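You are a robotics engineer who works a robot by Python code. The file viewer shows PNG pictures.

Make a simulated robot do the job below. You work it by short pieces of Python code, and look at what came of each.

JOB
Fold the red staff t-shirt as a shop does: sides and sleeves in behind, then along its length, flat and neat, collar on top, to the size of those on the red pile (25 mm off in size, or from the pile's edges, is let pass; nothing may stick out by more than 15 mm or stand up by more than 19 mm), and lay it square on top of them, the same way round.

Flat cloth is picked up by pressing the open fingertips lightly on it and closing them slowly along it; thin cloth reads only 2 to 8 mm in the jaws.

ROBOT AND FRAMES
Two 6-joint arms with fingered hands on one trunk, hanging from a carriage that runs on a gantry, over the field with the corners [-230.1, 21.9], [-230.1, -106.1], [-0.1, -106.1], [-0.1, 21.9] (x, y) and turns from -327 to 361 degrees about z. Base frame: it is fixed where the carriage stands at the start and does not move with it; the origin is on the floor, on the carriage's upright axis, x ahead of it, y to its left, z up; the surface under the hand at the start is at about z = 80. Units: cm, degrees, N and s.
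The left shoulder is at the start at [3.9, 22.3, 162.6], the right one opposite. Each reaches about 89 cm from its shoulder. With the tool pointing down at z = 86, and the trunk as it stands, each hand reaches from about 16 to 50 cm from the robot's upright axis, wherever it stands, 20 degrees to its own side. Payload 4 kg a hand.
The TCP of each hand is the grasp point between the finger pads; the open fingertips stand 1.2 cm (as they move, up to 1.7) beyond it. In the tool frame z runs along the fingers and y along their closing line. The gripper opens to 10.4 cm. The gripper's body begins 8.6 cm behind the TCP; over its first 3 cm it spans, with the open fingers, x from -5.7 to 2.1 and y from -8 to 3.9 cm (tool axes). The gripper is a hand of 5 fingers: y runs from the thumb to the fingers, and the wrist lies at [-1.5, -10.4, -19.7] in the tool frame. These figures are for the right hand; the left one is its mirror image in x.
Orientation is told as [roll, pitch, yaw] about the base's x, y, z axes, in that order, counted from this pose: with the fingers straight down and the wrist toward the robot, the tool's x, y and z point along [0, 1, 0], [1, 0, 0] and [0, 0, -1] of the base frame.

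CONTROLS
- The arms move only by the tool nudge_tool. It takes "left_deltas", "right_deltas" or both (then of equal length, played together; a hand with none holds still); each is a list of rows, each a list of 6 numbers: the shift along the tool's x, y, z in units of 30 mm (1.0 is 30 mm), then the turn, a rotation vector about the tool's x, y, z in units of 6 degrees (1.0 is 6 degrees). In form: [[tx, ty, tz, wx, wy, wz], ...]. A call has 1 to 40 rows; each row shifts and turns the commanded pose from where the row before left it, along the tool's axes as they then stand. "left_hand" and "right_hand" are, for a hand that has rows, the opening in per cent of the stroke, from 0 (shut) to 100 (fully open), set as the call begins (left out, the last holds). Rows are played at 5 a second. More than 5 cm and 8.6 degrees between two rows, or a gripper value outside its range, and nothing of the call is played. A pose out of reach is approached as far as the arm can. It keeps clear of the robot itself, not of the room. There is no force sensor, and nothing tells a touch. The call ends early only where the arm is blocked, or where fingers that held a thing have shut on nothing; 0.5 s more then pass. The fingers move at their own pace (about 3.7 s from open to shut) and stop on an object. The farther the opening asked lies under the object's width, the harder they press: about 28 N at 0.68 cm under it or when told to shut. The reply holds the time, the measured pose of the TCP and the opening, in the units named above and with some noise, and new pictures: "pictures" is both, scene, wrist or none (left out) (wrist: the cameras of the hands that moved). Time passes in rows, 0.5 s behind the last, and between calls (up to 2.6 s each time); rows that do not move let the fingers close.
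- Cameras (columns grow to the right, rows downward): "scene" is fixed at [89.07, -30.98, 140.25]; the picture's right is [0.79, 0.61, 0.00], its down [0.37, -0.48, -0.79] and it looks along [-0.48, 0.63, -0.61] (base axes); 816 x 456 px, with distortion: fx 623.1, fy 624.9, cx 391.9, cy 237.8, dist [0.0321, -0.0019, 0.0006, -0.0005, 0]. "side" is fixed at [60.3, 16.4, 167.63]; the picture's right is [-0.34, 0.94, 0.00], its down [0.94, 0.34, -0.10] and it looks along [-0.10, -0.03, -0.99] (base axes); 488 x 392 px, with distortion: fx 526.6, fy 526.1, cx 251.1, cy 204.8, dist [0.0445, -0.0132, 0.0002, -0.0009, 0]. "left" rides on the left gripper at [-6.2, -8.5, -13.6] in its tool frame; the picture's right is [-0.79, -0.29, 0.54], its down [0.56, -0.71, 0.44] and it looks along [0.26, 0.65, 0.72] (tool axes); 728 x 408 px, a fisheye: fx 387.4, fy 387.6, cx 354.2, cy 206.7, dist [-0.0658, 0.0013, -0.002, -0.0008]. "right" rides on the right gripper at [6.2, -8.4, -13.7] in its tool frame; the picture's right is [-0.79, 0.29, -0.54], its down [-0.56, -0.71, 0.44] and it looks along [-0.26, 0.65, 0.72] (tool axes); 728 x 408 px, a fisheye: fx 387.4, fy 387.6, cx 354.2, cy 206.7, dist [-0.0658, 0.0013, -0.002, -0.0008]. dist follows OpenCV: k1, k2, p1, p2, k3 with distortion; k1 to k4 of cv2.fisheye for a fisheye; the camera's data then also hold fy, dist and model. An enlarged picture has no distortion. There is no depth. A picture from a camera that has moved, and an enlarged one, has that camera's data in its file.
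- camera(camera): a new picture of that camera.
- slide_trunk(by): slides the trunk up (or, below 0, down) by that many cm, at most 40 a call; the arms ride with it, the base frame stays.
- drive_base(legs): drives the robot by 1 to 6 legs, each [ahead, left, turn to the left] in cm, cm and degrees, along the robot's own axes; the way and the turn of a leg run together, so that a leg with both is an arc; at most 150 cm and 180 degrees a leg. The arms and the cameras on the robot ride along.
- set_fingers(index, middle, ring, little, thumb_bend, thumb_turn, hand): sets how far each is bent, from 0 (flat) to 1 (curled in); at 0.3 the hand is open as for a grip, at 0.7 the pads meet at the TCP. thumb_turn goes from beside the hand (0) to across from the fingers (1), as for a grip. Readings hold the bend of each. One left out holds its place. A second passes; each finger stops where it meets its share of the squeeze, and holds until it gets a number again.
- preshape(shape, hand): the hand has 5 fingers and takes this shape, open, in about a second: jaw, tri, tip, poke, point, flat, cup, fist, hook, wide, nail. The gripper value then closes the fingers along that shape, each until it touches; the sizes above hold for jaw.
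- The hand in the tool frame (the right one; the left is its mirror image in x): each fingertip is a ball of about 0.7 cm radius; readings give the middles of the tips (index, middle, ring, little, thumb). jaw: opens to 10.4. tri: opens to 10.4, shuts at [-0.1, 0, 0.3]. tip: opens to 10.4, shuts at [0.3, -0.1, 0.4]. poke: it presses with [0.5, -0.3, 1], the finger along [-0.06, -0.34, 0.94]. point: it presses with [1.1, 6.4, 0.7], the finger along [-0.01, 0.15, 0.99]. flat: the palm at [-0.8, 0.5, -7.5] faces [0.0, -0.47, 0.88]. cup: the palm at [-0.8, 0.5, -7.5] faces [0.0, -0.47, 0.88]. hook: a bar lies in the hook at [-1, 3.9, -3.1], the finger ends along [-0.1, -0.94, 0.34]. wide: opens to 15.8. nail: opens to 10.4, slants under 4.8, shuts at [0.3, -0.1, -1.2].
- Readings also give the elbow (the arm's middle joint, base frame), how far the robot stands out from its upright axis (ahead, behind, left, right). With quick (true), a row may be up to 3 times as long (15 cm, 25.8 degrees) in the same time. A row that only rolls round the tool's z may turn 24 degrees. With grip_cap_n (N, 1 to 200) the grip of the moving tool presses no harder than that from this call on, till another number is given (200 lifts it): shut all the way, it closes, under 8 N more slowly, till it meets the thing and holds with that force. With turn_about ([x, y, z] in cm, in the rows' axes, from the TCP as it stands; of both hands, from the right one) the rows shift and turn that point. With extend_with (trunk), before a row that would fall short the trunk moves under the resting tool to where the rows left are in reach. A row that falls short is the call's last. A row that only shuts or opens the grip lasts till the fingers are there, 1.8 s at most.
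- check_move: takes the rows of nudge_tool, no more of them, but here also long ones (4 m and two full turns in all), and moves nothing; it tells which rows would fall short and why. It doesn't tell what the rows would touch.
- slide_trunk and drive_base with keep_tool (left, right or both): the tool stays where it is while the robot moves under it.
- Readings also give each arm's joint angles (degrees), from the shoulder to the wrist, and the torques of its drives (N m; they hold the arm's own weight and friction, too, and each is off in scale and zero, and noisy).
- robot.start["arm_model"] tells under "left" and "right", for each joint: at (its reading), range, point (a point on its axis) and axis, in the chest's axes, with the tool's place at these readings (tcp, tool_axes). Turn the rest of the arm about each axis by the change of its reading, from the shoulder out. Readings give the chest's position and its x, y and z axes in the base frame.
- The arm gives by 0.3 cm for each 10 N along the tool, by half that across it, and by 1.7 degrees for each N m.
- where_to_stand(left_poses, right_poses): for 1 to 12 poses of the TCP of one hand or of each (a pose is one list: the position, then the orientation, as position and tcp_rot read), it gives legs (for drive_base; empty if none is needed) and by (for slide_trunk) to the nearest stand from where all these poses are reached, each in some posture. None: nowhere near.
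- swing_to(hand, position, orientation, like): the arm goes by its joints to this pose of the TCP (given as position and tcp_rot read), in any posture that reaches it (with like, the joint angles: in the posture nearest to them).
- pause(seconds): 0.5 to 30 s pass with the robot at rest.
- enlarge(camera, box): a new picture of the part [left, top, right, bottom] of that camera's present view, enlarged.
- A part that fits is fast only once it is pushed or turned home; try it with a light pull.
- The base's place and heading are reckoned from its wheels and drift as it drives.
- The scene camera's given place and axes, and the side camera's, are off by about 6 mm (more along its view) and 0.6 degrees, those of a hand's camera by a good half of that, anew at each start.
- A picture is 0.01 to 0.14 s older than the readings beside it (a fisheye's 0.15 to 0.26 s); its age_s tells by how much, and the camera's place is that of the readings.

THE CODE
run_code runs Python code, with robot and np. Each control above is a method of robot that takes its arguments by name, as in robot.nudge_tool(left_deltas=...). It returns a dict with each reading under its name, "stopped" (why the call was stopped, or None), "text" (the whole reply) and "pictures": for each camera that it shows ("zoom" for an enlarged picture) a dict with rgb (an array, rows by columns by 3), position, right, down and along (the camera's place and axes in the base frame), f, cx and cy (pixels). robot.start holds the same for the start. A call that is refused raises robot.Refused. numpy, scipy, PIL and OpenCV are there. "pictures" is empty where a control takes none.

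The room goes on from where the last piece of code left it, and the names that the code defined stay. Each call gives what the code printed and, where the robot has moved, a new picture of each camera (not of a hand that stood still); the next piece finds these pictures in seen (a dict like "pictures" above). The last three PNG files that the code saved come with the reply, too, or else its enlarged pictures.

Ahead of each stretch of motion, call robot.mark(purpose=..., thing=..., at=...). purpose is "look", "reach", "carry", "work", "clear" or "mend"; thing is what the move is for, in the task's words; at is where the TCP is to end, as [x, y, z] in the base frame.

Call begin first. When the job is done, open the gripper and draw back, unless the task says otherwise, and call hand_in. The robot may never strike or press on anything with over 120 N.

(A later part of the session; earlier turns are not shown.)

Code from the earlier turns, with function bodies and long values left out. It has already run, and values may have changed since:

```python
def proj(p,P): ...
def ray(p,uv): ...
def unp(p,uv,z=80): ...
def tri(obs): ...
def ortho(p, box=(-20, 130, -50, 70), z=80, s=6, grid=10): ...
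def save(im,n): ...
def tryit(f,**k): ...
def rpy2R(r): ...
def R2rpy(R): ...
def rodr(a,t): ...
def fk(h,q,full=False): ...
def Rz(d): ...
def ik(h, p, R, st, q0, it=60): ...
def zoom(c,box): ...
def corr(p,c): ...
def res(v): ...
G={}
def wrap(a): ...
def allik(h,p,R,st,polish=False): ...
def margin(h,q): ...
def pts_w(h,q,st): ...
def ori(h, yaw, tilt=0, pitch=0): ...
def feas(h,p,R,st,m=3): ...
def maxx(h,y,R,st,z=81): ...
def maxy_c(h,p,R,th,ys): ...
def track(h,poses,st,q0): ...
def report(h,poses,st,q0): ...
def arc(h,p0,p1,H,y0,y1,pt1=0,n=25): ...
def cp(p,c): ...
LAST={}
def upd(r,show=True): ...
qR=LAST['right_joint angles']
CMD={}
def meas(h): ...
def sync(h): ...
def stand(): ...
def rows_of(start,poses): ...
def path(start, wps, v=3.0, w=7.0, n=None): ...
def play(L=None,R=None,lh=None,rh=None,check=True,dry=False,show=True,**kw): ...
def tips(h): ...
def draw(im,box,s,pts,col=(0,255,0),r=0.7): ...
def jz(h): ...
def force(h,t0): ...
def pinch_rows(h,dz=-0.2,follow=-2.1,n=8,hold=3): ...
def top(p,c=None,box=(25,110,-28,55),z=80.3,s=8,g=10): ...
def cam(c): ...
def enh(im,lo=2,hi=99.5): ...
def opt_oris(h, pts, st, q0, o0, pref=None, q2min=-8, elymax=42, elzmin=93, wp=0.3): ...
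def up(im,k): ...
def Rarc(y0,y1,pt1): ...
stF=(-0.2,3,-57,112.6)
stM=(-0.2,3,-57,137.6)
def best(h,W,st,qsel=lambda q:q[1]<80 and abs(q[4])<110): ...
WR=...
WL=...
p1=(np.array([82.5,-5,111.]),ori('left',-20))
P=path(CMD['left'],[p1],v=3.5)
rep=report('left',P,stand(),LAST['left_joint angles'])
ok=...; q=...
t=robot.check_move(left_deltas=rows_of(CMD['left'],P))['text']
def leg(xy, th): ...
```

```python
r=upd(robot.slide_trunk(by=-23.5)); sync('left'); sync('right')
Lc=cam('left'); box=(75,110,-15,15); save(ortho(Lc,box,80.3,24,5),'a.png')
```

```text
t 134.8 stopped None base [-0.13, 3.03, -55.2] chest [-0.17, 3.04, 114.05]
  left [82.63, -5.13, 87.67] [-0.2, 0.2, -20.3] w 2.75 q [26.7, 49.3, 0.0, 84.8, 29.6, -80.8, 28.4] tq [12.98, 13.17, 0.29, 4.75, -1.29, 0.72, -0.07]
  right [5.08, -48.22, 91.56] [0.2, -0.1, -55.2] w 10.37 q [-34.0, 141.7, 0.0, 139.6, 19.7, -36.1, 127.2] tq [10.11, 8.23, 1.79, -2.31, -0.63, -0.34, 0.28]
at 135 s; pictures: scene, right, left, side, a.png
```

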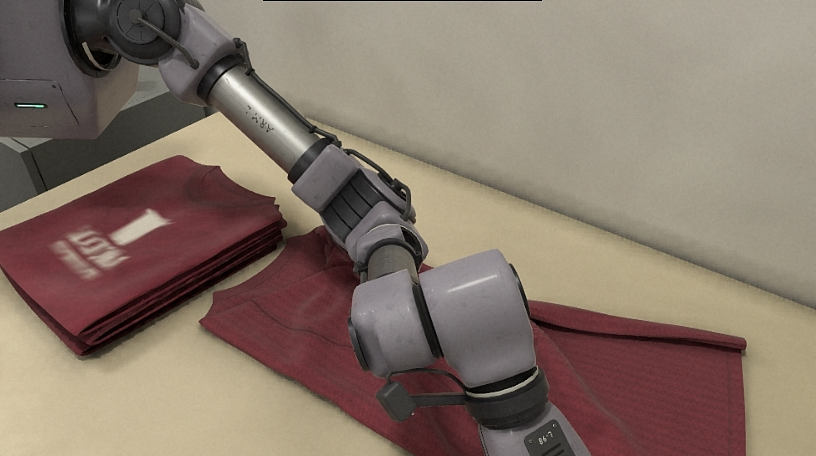

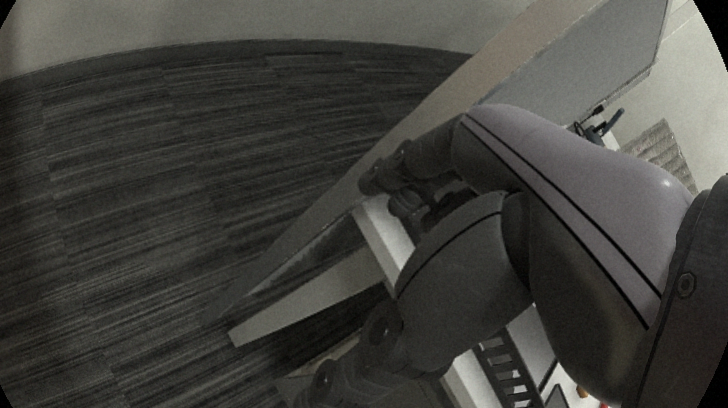

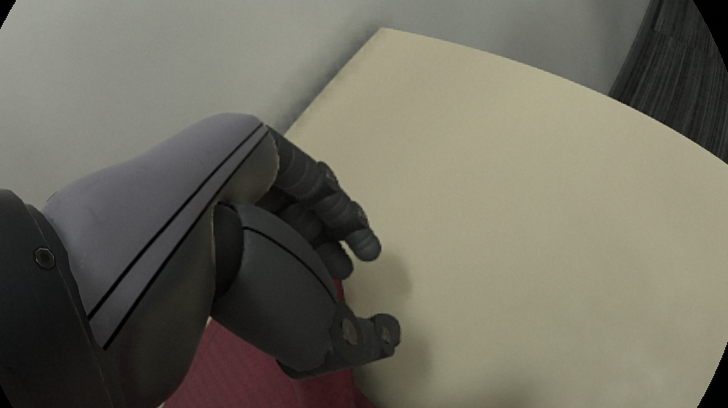

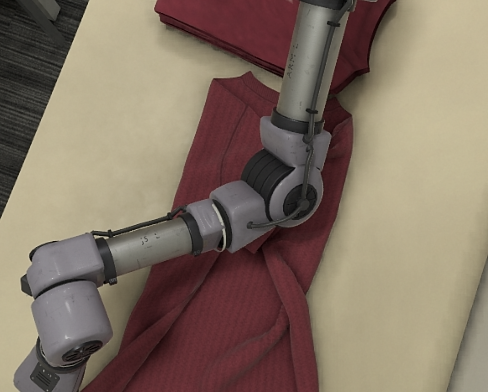

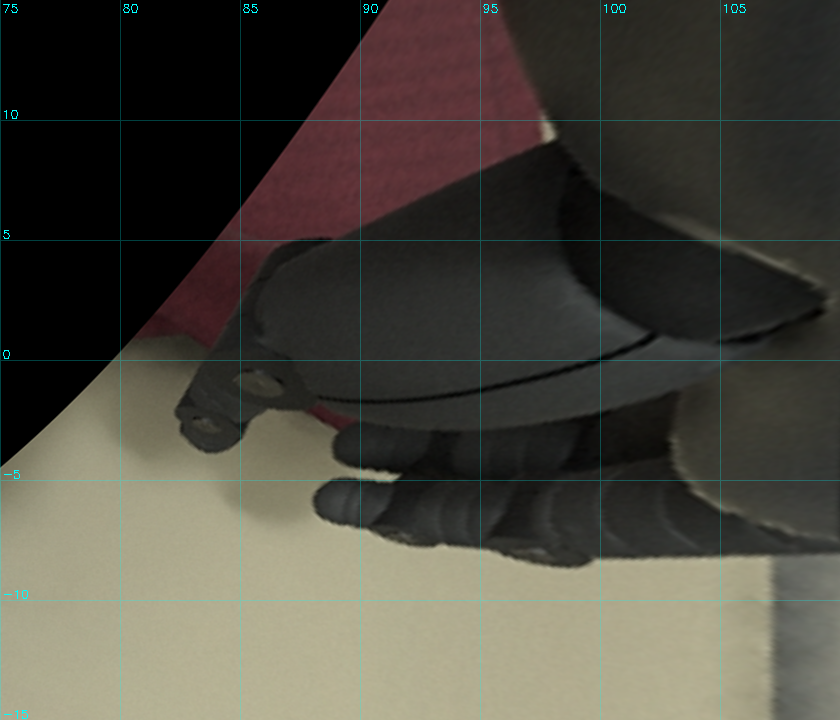

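```python
P=path(CMD['left'],[([89.5,-3.4,85.5],ori('left',-22,0,1.3)),([92.0,-2.9,83.2],ori('left',-24,0,1.3))],v=2.2)
r=play(L=P)
Lc=cam('left'); box=(82,106,-12,8); save(draw(ortho(Lc,box,80.4,36,2),box,36,tips('left')),'a.png')
```

```text
left 8 {'err': 0.01, 'marg': 34.9, 'jump': 7.3, 'elz': 95.5, 'ely': 16.5, 'q0': [28.0, 49.0, 0.0, 83.0, 30.0, -80.0, 27.0], 'q1': [47.0, 44.0, 0.0, 46.0, 27.0, -62.0, 2.0]}
t 136.8 stopped None base [-0.13, 3.03, -55.2] chest [-0.17, 3.05, 114.05]
  left [91.99, -2.96, 83.13] [-0.3, -1.4, -23.8] w 2.75 q [47.2, 43.8, 0.0, 45.9, 27.3, -62.3, 2.4] tq [15.91, 11.29, 0.24, 6.94, -1.06, 0.66, -0.01]
  right [5.07, -48.23, 91.48] [0.1, -0.1, -55.3] w 10.37 q [-34.1, 141.8, 0.0, 139.6, 19.6, -36.2, 127.4] tq [10.61, 8.37, 1.8, -2.19, -0.51, -0.2, 0.22]
at 137 s; pictures: scene, left, side, a.png
```

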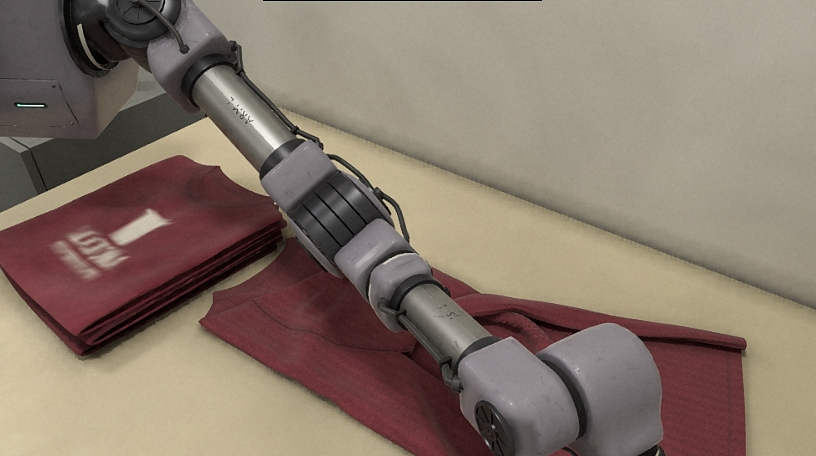

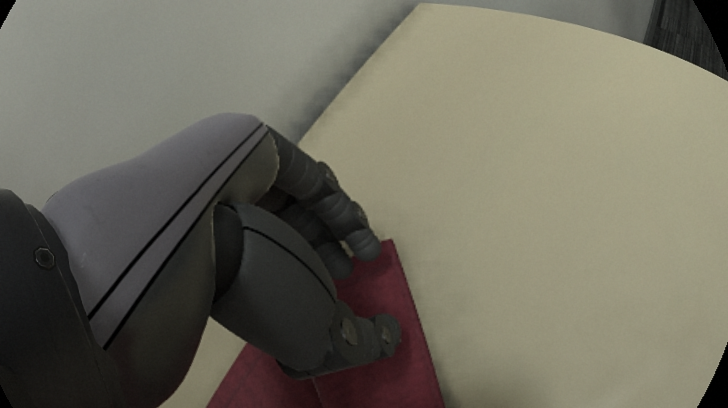

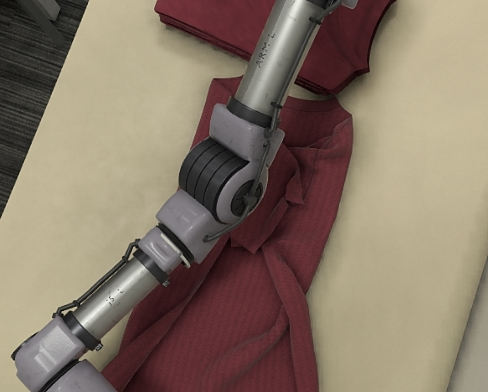

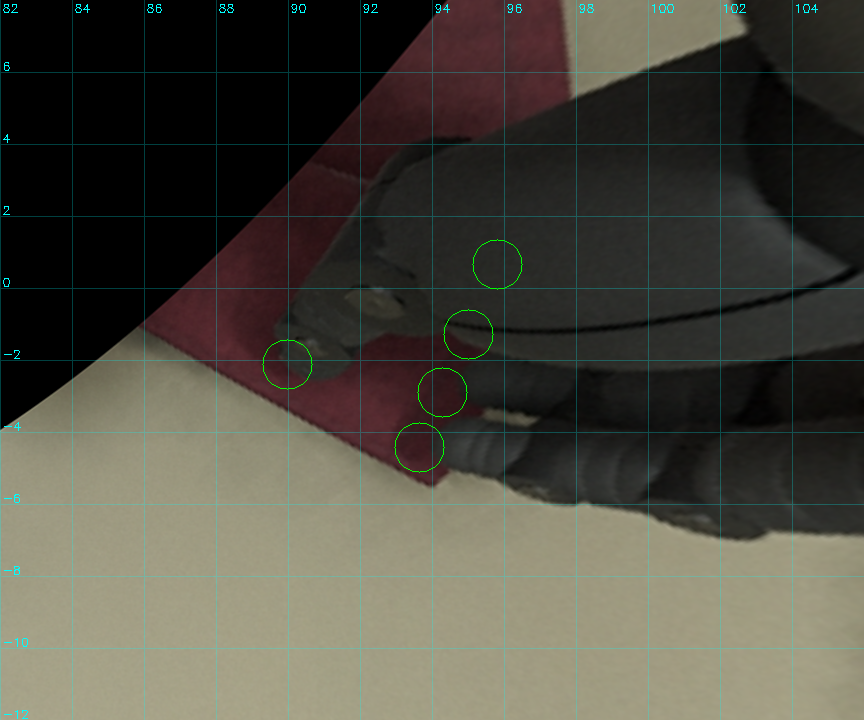

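```python
t0=LAST['left_joint torques']
r=play(L=path(CMD['left'],[([92.2,-3.0,81.1],ori('left',-24,0,1.3))],v=0.7),check=False); print(force('left',t0))
r=play(L=pinch_rows('left',dz=-0.05,follow=-1.2,n=5,hold=3),lh=0,check=False,show=False); print(r['left_fingertips'])
robot.mark(purpose='work',thing='fold the right side of the red t-shirt in, at the hem',at=[95.7,13,83])
W=[([92.3,-1,85.5],ori('left',-22,0,5)),([94,4,88.5],ori('left',-18,0,10))]
r=play(L=path(CMD['left'],W,v=1.8)); print(r['left_fingertips'])
```

```text
t 138.4 stopped None base [-0.13, 3.03, -55.2] chest [-0.12, 3.05, 114.06]
  left [92.32, -3.04, 81.32] [-0.2, -1.4, -23.7] w 2.78 q [48.4, 42.7, 0.0, 41.3, 26.7, -58.8, 0.7] tq [13.63, 8.46, 0.34, 4.06, -0.72, 0.32, -0.14]
  right [5.14, -48.23, 91.46] [0.1, -0.1, -55.3] w 10.37 q [-34.2, 141.8, 0.0, 139.5, 19.5, -36.2, 127.4] tq [10.35, 7.88, 1.9, -2.02, -0.5, -0.21, 0.21]
(5.7, [-2.28, -2.83, -2.88, 0.34, -0.34, -0.13], [0.54, 0.33, 0.38, -0.05, 0.11, 0.01])
[[-0.64, 0.31, 0.4], [1.01, -0.03, 0.35], [2.58, 0.03, 0.13], [4.24, 0.08, -1.21], [0.13, -0.59, 0.39]]
left 9 {'err': 0.02, 'marg': 40.1, 'jump': 2.2, 'elz': 97.8, 'ely': 18.0, 'q0': [42.0, 45.0, 0.0, 51.0, 29.0, -62.0, 5.0], 'q1': [33.0, 56.0, 0.0, 61.0, 35.0, -58.0, 15.0]}
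t 143.8 stopped None base [-0.13, 3.03, -55.2] chest [-0.18, 3.05, 114.05]
  left [93.89, 4.02, 88.39] [0.1, -10.0, -18.0] w 0.0 q [32.4, 55.8, 0.0, 61.4, 34.7, -58.3, 15.0] tq [12.93, 16.3, 0.34, 5.41, -1.07, 0.79, -0.07]
  right [5.02, -48.22, 91.48] [0.1, -0.1, -55.2] w 10.37 q [-34.1, 141.6, 0.0, 139.6, 19.7, -36.2, 127.1] tq [10.56, 8.23, 1.93, -2.02, -0.58, -0.24, 0.25]
[[-0.57, 0.51, 0.32], [1.06, 0.26, 0.38], [2.54, 0.37, 0.04], [4.36, 0.51, -1.16], [0.02, -0.43, 0.32]]
at 144 s; pictures: scene, left, side
```

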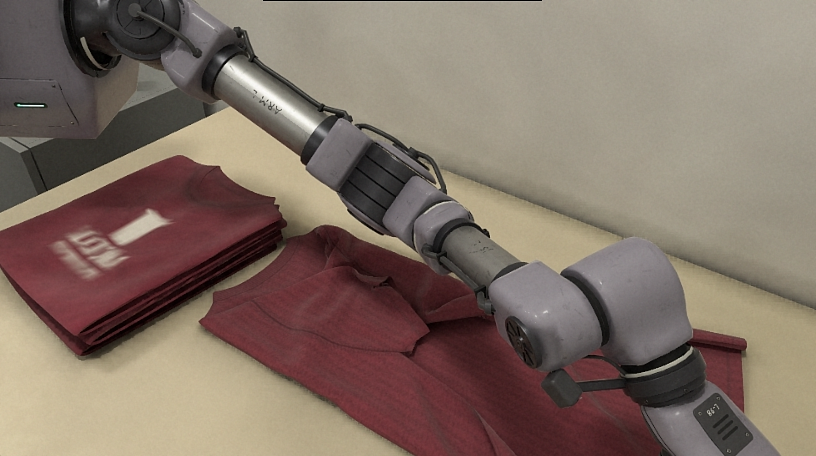

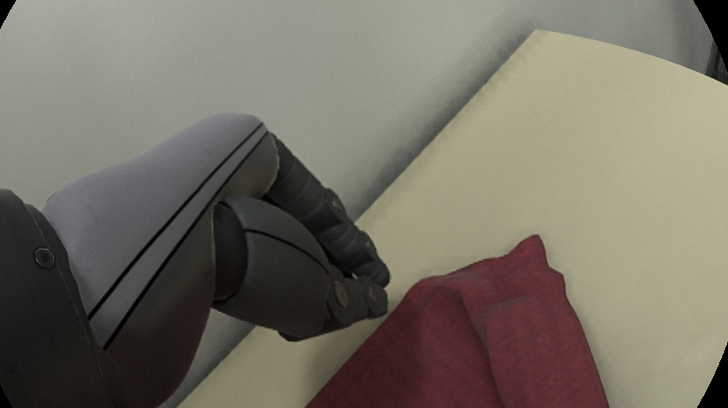

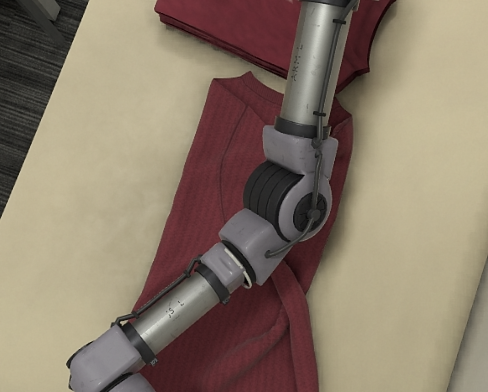

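```python
zl=zoom('left',[360,200,640,408]); box=(82,106,-12,12)
save(ortho(zl,box,80.5,34,2),'a.png'); save(enh(zl['rgb']),'b.png')
```

```text
at 145 s; pictures: a.png, b.png
```

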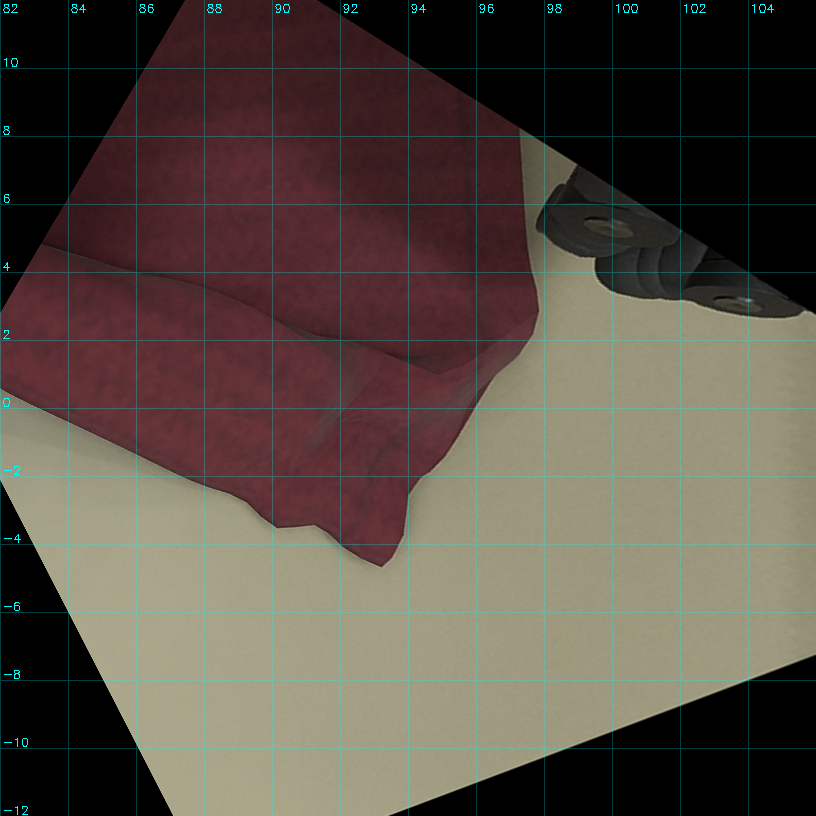

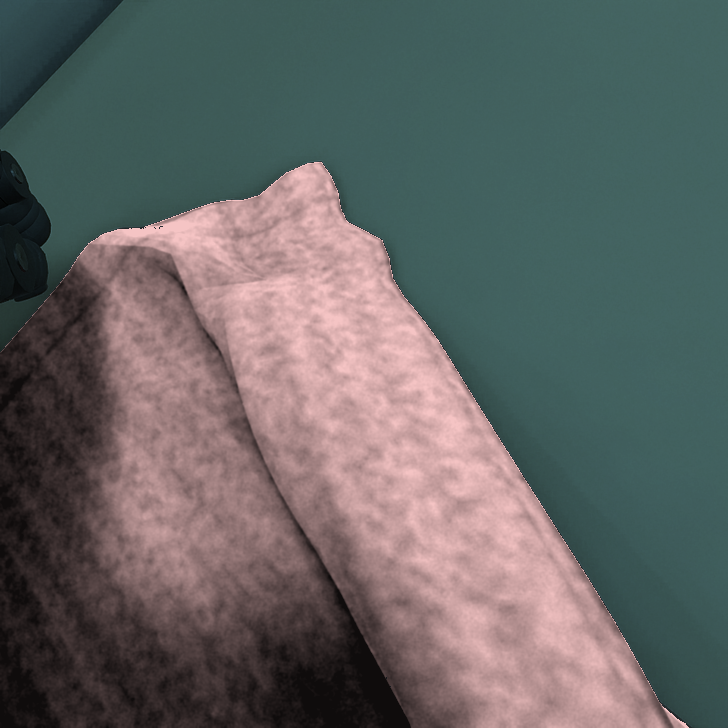

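```python
robot.mark(purpose='mend',thing='right hem corner of the red t-shirt, missed at first',at=[90.4,-1.4,81.05])
o=ori('left',-24,0,1.3)
P=path(CMD['left'],[([91,-0.5,85],o),([90.4,-1.4,82.5],o),([90.4,-1.4,81.0],o)],v=1.4)
r=play(L=P,lh=37); print(force('left',t0),tips('left').round(1))
b=zoom('left',[280,190,500,408])
r=play(L=pinch_rows('left',dz=-0.05,follow=-1.7,n=7,hold=4),lh=0,check=False,grip_cap_n=14); print(r['left_fingertips'])
c=zoom('left',[280,190,500,408])
```

```text
left 11 {'err': 0.02, 'marg': 44.2, 'jump': 2.0, 'elz': 97.0, 'ely': 17.7, 'q0': [33.0, 55.0, 0.0, 61.0, 35.0, -59.0, 14.0], 'q1': [37.0, 46.0, 0.0, 55.0, 31.0, -62.0, 7.0]}
t 147.3 stopped None base [-0.13, 3.03, -55.2] chest [-0.11, 3.04, 114.06]
  left [90.42, -1.41, 81.38] [0.3, -1.3, -24.0] w 3.81 q [37.0, 46.5, 0.0, 55.5, 31.3, -62.7, 7.2] tq [10.86, 10.2, 0.27, 3.3, -0.67, 0.14, -0.13]
  right [5.1, -48.24, 91.47] [0.2, -0.1, -55.3] w 10.37 q [-34.2, 141.6, 0.0, 139.6, 19.6, -36.3, 127.2] tq [10.46, 7.77, 1.79, -2.0, -0.51, -0.21, 0.2]
(7.5, [-5.05, -1.09, -3.64, 0.39, -0.52, -0.12], [0.51, 0.4, 0.35, -0.06, 0.11, 0.01]) [[92.5 -3.2 81. ]
 [93.2 -1.5 81. ]
 [93.9  0.1 81.3]
 [94.9  1.9 82.6]
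 [87.8 -0.3 81. ]]
t 150.6 stopped None base [-0.13, 3.03, -55.2] chest [-0.07, 3.04, 114.05]
  left [89.02, -0.77, 81.4] [0.1, -1.6, -24.1] w 0.0 q [30.1, 49.1, 0.0, 63.5, 34.1, -63.5, 12.1] tq [8.41, 11.35, 0.26, 2.91, -0.43, -0.35, -0.08]
  right [5.15, -48.24, 91.48] [0.2, -0.1, -55.2] w 10.37 q [-34.1, 141.6, 0.0, 139.6, 19.7, -36.2, 127.1] tq [10.62, 8.24, 1.84, -1.99, -0.56, -0.21, 0.23]
[[-0.64, 0.49, 0.52], [1.01, 0.48, 0.51], [2.6, 0.02, -0.04], [4.19, 0.09, -1.2], [0.08, -0.87, 0.41]]
at 151 s; pictures: scene, left, side, 226_zoom.png, 228_zoom.png
```

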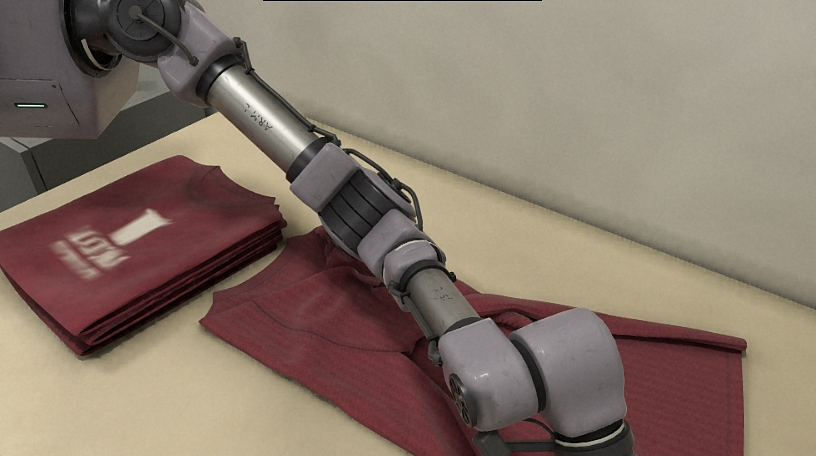

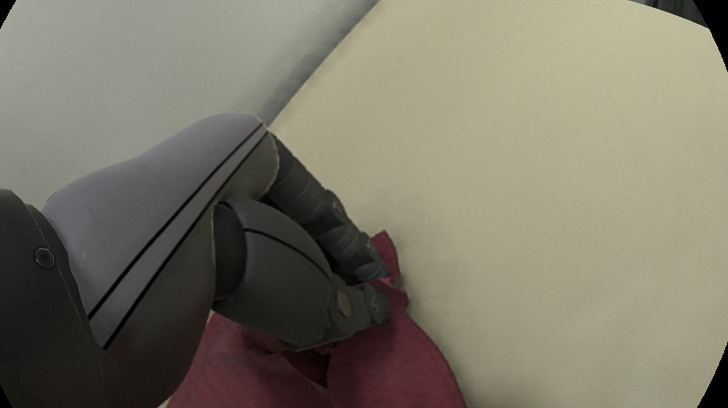

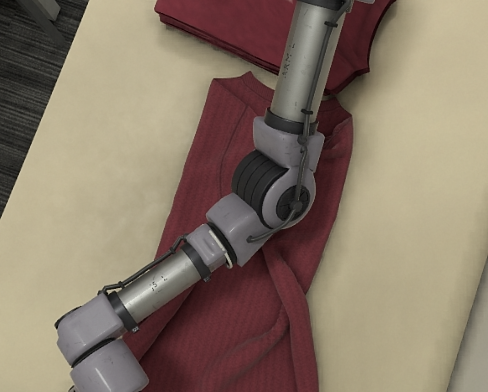

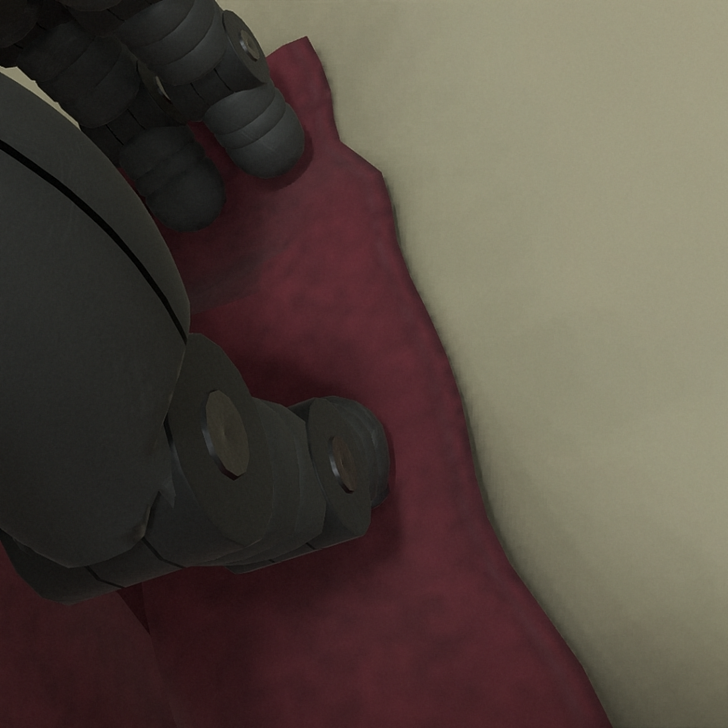

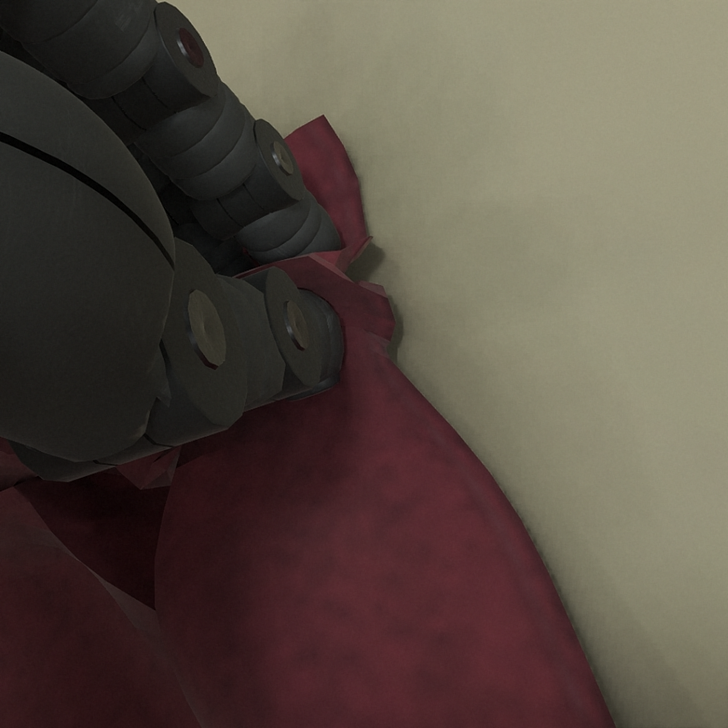

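```python
robot.mark(purpose='work',thing='fold the right side of the red t-shirt in, at the hem',at=[93,12.5,83.2])
W=[([89.8,0.3,85.5],ori('left',-22,0,4)),([91.3,4.5,88.3],ori('left',-18,0,8)),([92.6,9.5,86.5],ori('left',-15,0,10)),([93.2,12.3,83.4],ori('left',-12,0,10))]
r=play(L=path(CMD['left'],W,v=1.8)); print(r['left_fingertips'])
save(np.hstack([top(cam('side'),'side',box=(50,110,-15,45),s=11),top(cam('left'),box=(50,110,-15,45),s=11)]),'a.png')
```

```text
left 14 {'err': 0.02, 'marg': 49.8, 'jump': 3.3, 'elz': 96.1, 'ely': 26.0, 'q0': [30.0, 49.0, 0.0, 64.0, 34.0, -64.0, 13.0], 'q1': [10.0, 66.0, 0.0, 65.0, 43.0, -46.0, 29.0]}
t 154.2 stopped None base [-0.13, 3.03, -55.2] chest [-0.18, 3.06, 114.05]
  left [93.05, 12.33, 83.27] [0.0, -10.0, -12.1] w 0.0 q [9.8, 65.7, 0.0, 64.7, 43.2, -45.5, 28.9] tq [8.52, 20.22, 0.38, 3.2, -1.22, 0.7, -0.02]
  right [5.01, -48.21, 91.47] [0.1, -0.1, -55.2] w 10.37 q [-34.1, 141.6, 0.0, 139.6, 19.7, -36.2, 127.1] tq [10.37, 8.36, 1.8, -2.12, -0.58, -0.26, 0.27]
[[-0.64, 0.49, 0.52], [1.01, 0.48, 0.51], [2.6, 0.02, -0.04], [4.19, 0.09, -1.2], [0.08, -0.87, 0.41]]
at 154 s; pictures: scene, left, side, a.png
```

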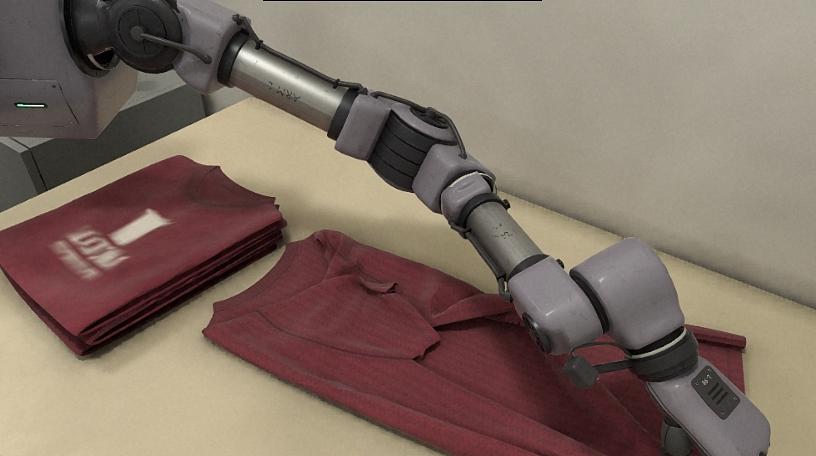

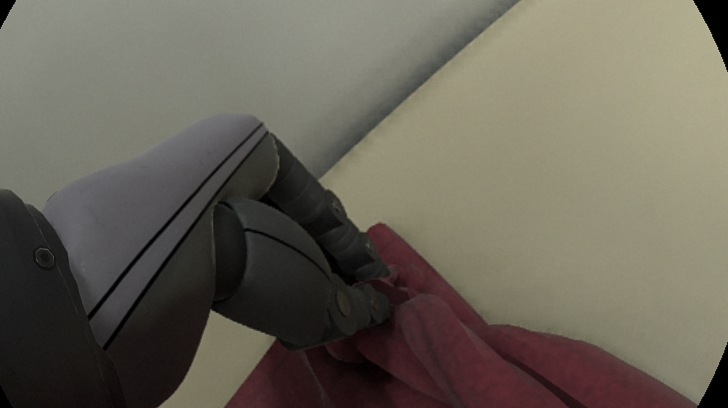

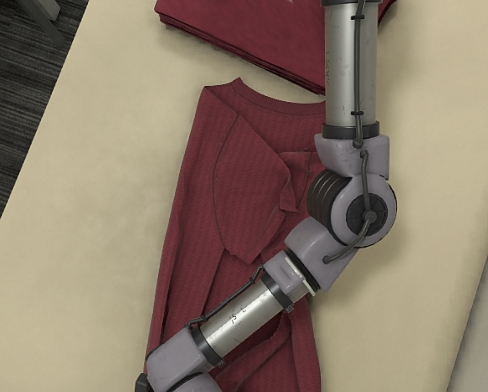

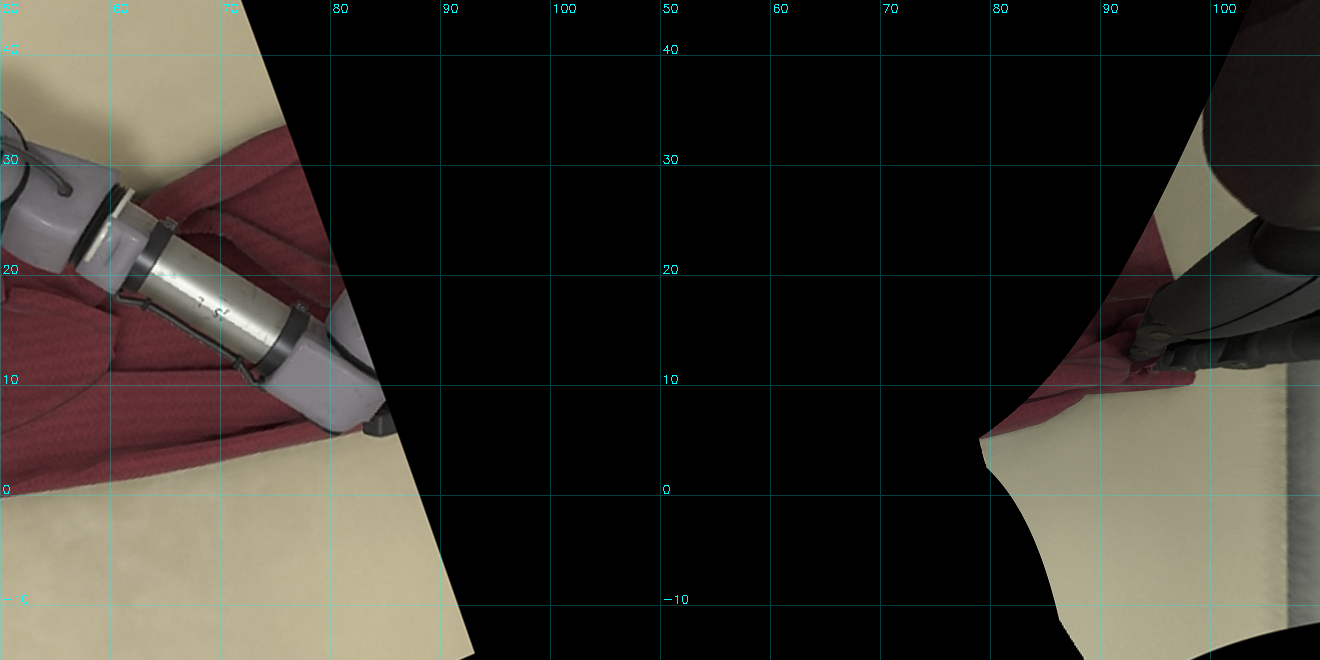

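```python
a=zoom('side',[120,200,340,392]); b=zoom('left',[330,200,700,408]); c=zoom('scene',[380,290,760,456])
save(up(enh(a['rgb']),2),'a.png'); save(enh(b['rgb']),'b.png'); save(enh(c['rgb']),'c.png')
```

```text
at 154 s; pictures: a.png, b.png, c.png
```

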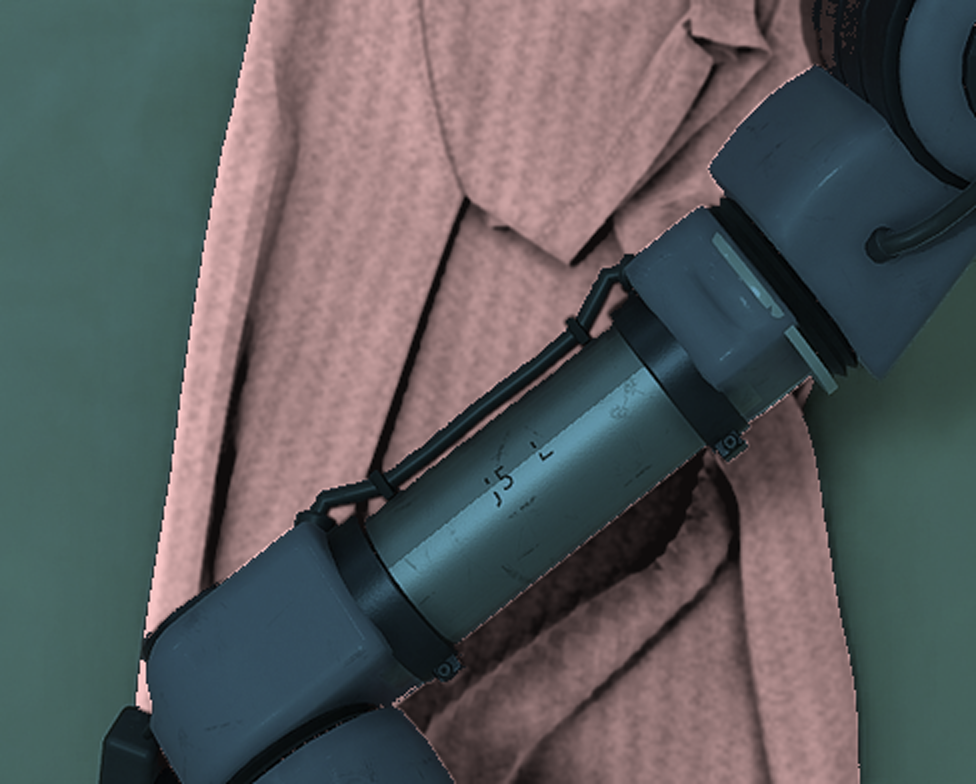

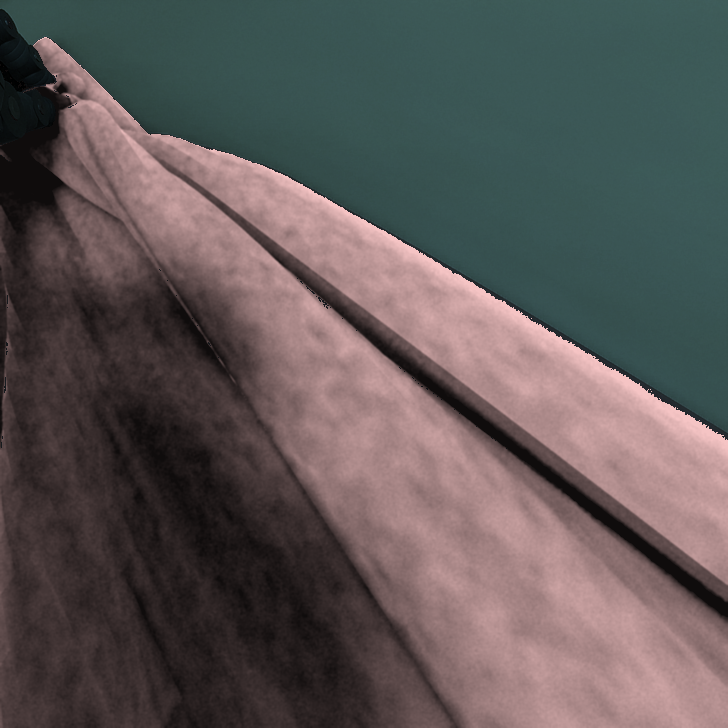

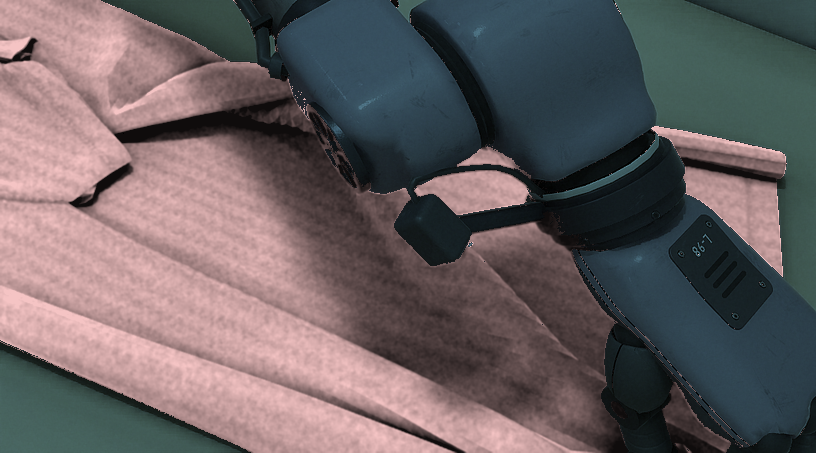

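```python
p,R=CMD['left']
P=[(p+np.array([0,0.3,-0.12])*(i+1),R) for i in range(5)]
P+=path(P[-1],[([92.5,14,87],ori('left',-12,0,8)),([86,6,95],ori('left',-25,0,0))],v=2.8)
rep=report('left',P,stand(),LAST['left_joint angles']); print(rep)
t=robot.check_move(left_deltas=rows_of(CMD['left'],P))['text']; print(t[:100])
if 'every row' in t:
    robot.mark(purpose='clear',thing='right hem corner of the red t-shirt',at=[86,6,95])
    r=play(L=P,lh=45,check=False)
    save(np.hstack([top(cam('side'),'side'),top(cam('scene'),'scene')]),'a.png')
```

```text
{'err': np.float64(0.31), 'marg': np.float64(53.0), 'jump': np.float64(8.2), 'elz': np.float64(100.6), 'ely': np.float64(29.8), 'q0': [10.0, 66.0, 0.0, 64.0, 43.0, -46.0, 28.0], 'q1': [0.0, 88.0, 0.0, 85.0, 70.0, -57.0, 30.0]}
left hand would fall short: row 10, 11 (row 10: the arm can't take that pose from this posture; shor
at 154 s; pictures: scene, side
```

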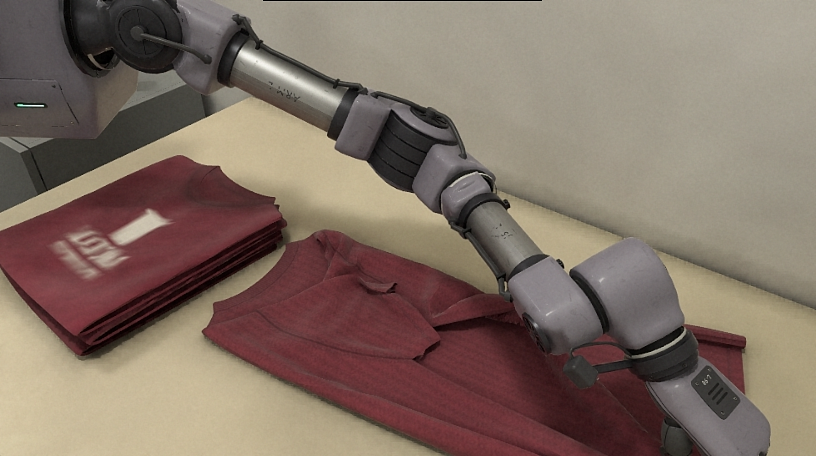

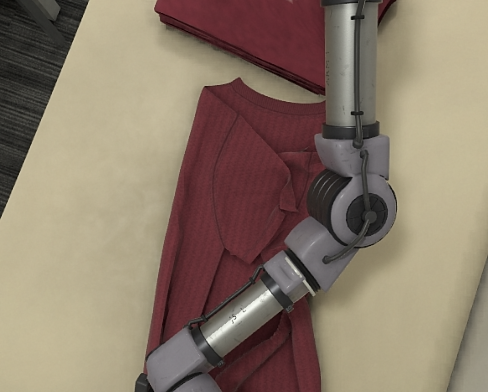

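```python
p,R=CMD['left']
P=[(p+np.array([0,0.2,-0.12])*(i+1),R) for i in range(5)]
P+=path(P[-1],[([93,12.5,86],ori('left',-12,0,8))],v=1.8)
rep=report('left',P,stand(),LAST['left_joint angles']); print(rep)
t=robot.check_move(left_deltas=rows_of(CMD['left'],P))['text']; print(t[:100])
if 'every row' in t:
    robot.mark(purpose='clear',thing='right hem corner of the red t-shirt',at=[93,12.5,118])
    r=play(L=P,lh=45,check=False,show=False)
    r=upd(robot.slide_trunk(by=30)); sync('left'); sync('right')
    save(np.hstack([top(cam('side'),'side'),top(cam('left'))]),'a.png')
```

```text
{'err': np.float64(0.01), 'marg': np.float64(53.0), 'jump': np.float64(2.3), 'elz': np.float64(100.5), 'ely': np.float64(26.2), 'q0': [11.0, 65.0, 0.0, 64.0, 43.0, -46.0, 28.0], 'q1': [12.0, 68.0, 0.0, 66.0, 46.0, -51.0, 27.0]}
every row is in reach
left fingertips at the last pose, as now bent (base frame): [[93.3, 11.8, 85.5
t 160.6 stopped None base [-0.13, 3.03, -55.2] chest [-0.18, 3.05, 144.18]
  left [92.91, 12.59, 115.83] [0.0, -8.4, -12.0] w 4.64 q [10.5, 68.5, 0.0, 66.1, 46.6, -49.5, 28.2] tq [9.31, 20.57, 0.32, 3.19, -1.13, 0.66, -0.02]
  right [5.02, -48.24, 121.46] [0.1, -0.1, -55.3] w 10.37 q [-34.4, 141.6, 0.0, 139.5, 19.3, -36.3, 127.4] tq [10.87, 8.13, 1.78, -1.66, -0.47, -0.18, 0.18]
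at 161 s; pictures: scene, right, left, side, a.png
```

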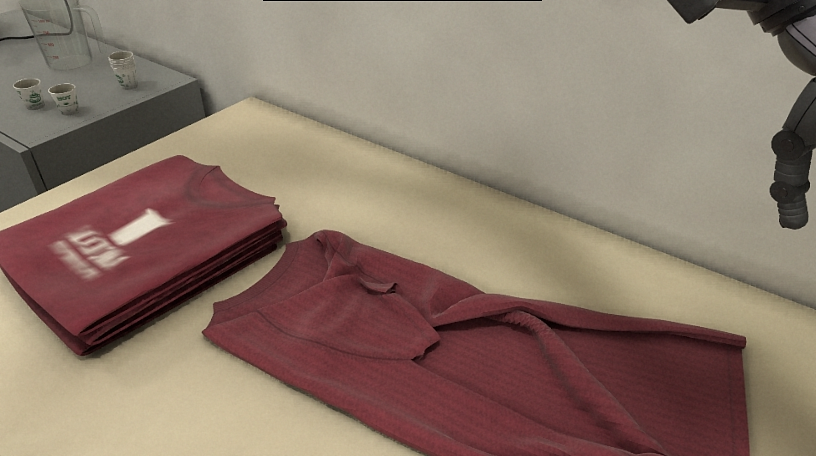

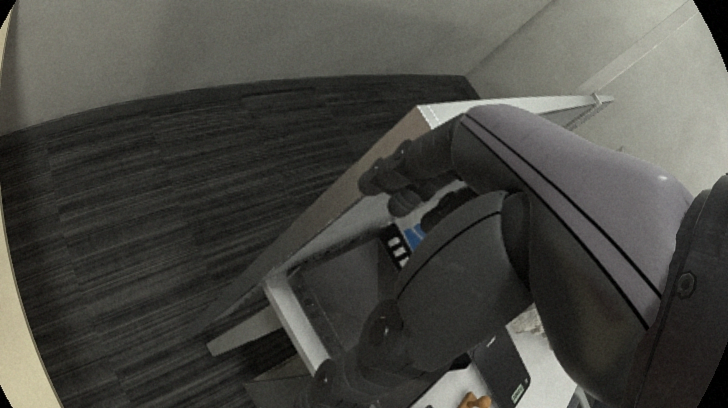

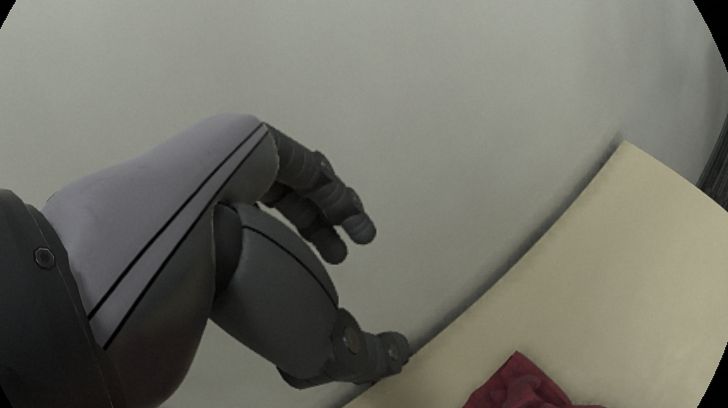

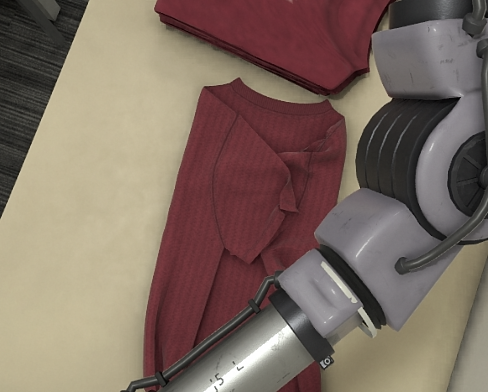

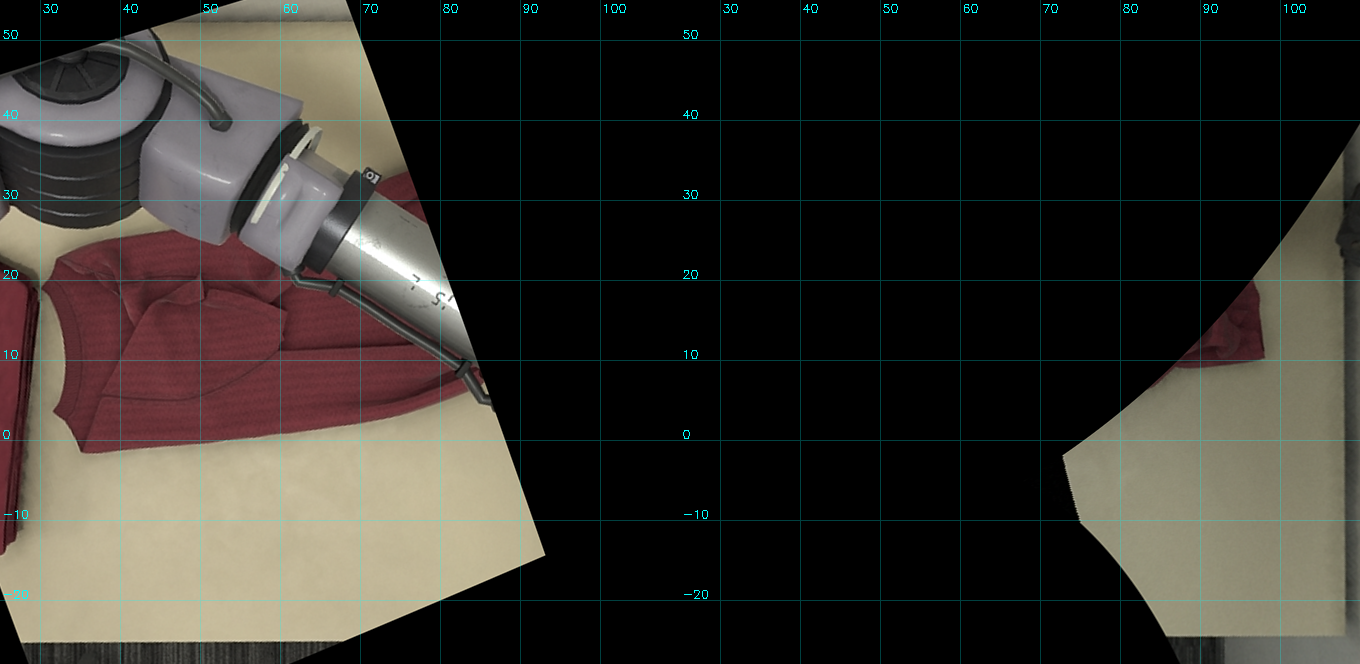

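```python
def hp(h,c,psi,yaw=30,pitch=0,d=7.3,tilt=0):
    sg=G[h]['sg']; Rw=Rz(psi)
    return np.asarray(c,float)+Rw@np.array([0,sg*d,0]), Rw@rodr([0,1,0],np.radians(-pitch))@ori(h,-sg*yaw,tilt,0)
def two(W,st,q0,lab=''):
    # W: list of (c,psi,yaw,pitch)
    out={}
    for h in('left','right'):
        Ws=[hp(h,*w) for w in W]; P=[Ws[0]]+path(Ws[0],Ws[1:],v=3,w=5)
        qs,es=track(h,P,st,q0[h]); out[h]=qs[-1]
        print(lab,h,'err',es.max().round(2),'q2min',qs[:,1].min().round(0),'q5',qs[:,4].min().round(0),qs[:,4].max().round(0),'q6',qs[:,5].min().round(0),qs[:,5].max().round(0),'q4',qs[:,3].min().round(0),qs[:,3].max().round(0),'end',qs[-1].round(0).tolist())
    return out
for zs in (144,152):
  st=(-0.2,8,6,zs)
  for yw in (20,30,40):
    print(zs,yw,[[q.round(0).tolist() for q in allik(h,*hp(h,[37,12,81.5],6,yw),st) if q[1]<80] for h in('left','right')])
print('hang')
for yw,pt in ((30,0),(30,30),(40,0),(40,30),(50,30),(40,60)):
    print(yw,pt,[q.round(0).tolist() for q in allik('left',*hp('left',[45,12.8,153],6,yw,pt),(-0.2,8,6,162.6)) if q[1]<80])
print('lay')
for yc,th in ((-40,84),(-40,72),(-32,70),(-45,76)):
  for nm,c,zs,pt in (('hem',[17,21,150],162.6,20),('fold',[14.3,-9,115],162.6,0),('end',[16.5,15,88],142,-30)):
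    print(yc,th,nm,[[q.round(0).tolist() for q in allik(h,*hp(h,c,84.5,35,pt),(-0.2,yc,th,zs)) if q[1]<80] for h in('left','right')])
```

```text
144 20 [[], []]
144 30 [[[-13.0, -23.0, 0.0, 92.0, 2.0, -49.0, -42.0], [-13.0, -4.0, 0.0, 87.0, -159.0, 44.0, 137.0]], [[-13.0, -4.0, 0.0, 87.0, -159.0, 44.0, 137.0]]]
144 40 [[[-11.0, -20.0, 0.0, 92.0, 9.0, -55.0, -52.0], [-11.0, -2.0, 0.0, 84.0, -151.0, 48.0, 124.0]], [[-11.0, -20.0, 0.0, 92.0, 8.0, -55.0, -52.0], [-11.0, -3.0, 0.0, 84.0, -152.0, 48.0, 124.0]]]
152 20 [[[-8.0, -19.0, 0.0, 70.0, -5.0, -27.0, -25.0], [-8.0, -5.0, 0.0, 66.0, -160.0, 25.0, 142.0]], [[-8.0, -20.0, 0.0, 69.0, -6.0, -27.0, -25.0], [-8.0, -5.0, 0.0, 66.0, -160.0, 25.0, 142.0]]]
152 30 [[[-7.0, -17.0, 0.0, 72.0, 7.0, -34.0, -42.0], [-7.0, -4.0, 0.0, 63.0, -148.0, 28.0, 123.0]], [[-7.0, -18.0, 0.0, 72.0, 7.0, -34.0, -42.0], [-7.0, -4.0, 0.0, 63.0, -148.0, 28.0, 124.0]]]
152 40 [[[-5.0, -15.0, 0.0, 72.0, 15.0, -41.0, -55.0], [-5.0, -3.0, 0.0, 60.0, -140.0, 33.0, 109.0]], [[-5.0, -16.0, 0.0, 72.0, 15.0, -40.0, -55.0], [-5.0, -3.0, 0.0, 60.0, -140.0, 33.0, 109.0]]]
hang
30 0 []
30 30 []
40 0 []
40 30 [[33.0, -6.0, 0.0, 140.0, -161.0, 113.0, 151.0]]
50 30 [[36.0, -2.0, 0.0, 136.0, -152.0, 114.0, 148.0]]
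40 60 []
lay
-40 84 hem [[], [[45.0, -6.0, 0.0, 109.0, 15.0, -102.0, -27.0], [46.0, 16.0, 0.0, 98.0, -144.0, 91.0, 153.0]]]
-40 84 fold [[], [[-21.0, -8.0, 0.0, 131.0, 16.0, -80.0, -39.0], [-21.0, 25.0, 0.0, 120.0, -141.0, 62.0, 154.0]]]
-40 84 end [[], [[44.0, -3.0, 0.0, 36.0, 19.0, -79.0, -32.0], [46.0, 8.0, 0.0, 23.0, -153.0, 72.0, 135.0]]]
-40 72 hem [[], [[50.0, -22.0, 0.0, 95.0, 8.0, -97.0, -37.0], [50.0, -3.0, 0.0, 88.0, -153.0, 90.0, 142.0]]]
-40 72 fold [[], [[-13.0, -22.0, 0.0, 123.0, 8.0, -88.0, -56.0], [-12.0, 8.0, 0.0, 114.0, -146.0, 75.0, 135.0]]]
-40 72 end [[[37.0, -12.0, 0.0, 46.0, 9.0, -76.0, -12.0], [38.0, -0.0, 0.0, 39.0, -160.0, 72.0, 158.0]], []]
-32 70 hem [[], [[43.0, -3.0, 0.0, 105.0, -151.0, 100.0, 145.0]]]
-32 70 fold [[], [[-24.0, -22.0, 0.0, 133.0, 12.0, -88.0, -61.0], [-24.0, 14.0, 0.0, 123.0, -142.0, 70.0, 135.0]]]
-32 70 end [[[20.0, -16.0, 0.0, 73.0, 3.0, -85.0, -11.0], [20.0, -1.0, 0.0, 69.0, -162.0, 82.0, 164.0]], [[36.0, -15.0, 0.0, 48.0, 8.0, -85.0, -36.0], [37.0, -3.0, 0.0, 41.0, -162.0, 81.0, 135.0]]]
-45 76 hem [[], [[54.0, -16.0, 0.0, 87.0, 11.0, -91.0, -34.0], [54.0, 1.0, 0.0, 78.0, -153.0, 84.0, 142.0]]]
-45 76 fold [[], [[-7.0, -18.0, 0.0, 118.0, 9.0, -86.0, -49.0], [-7.0, 9.0, 0.0, 109.0, -147.0, 74.0, 139.0]]]
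-45 76 end [[], []]
at 161 s; pictures: none, as the robot has not moved
```

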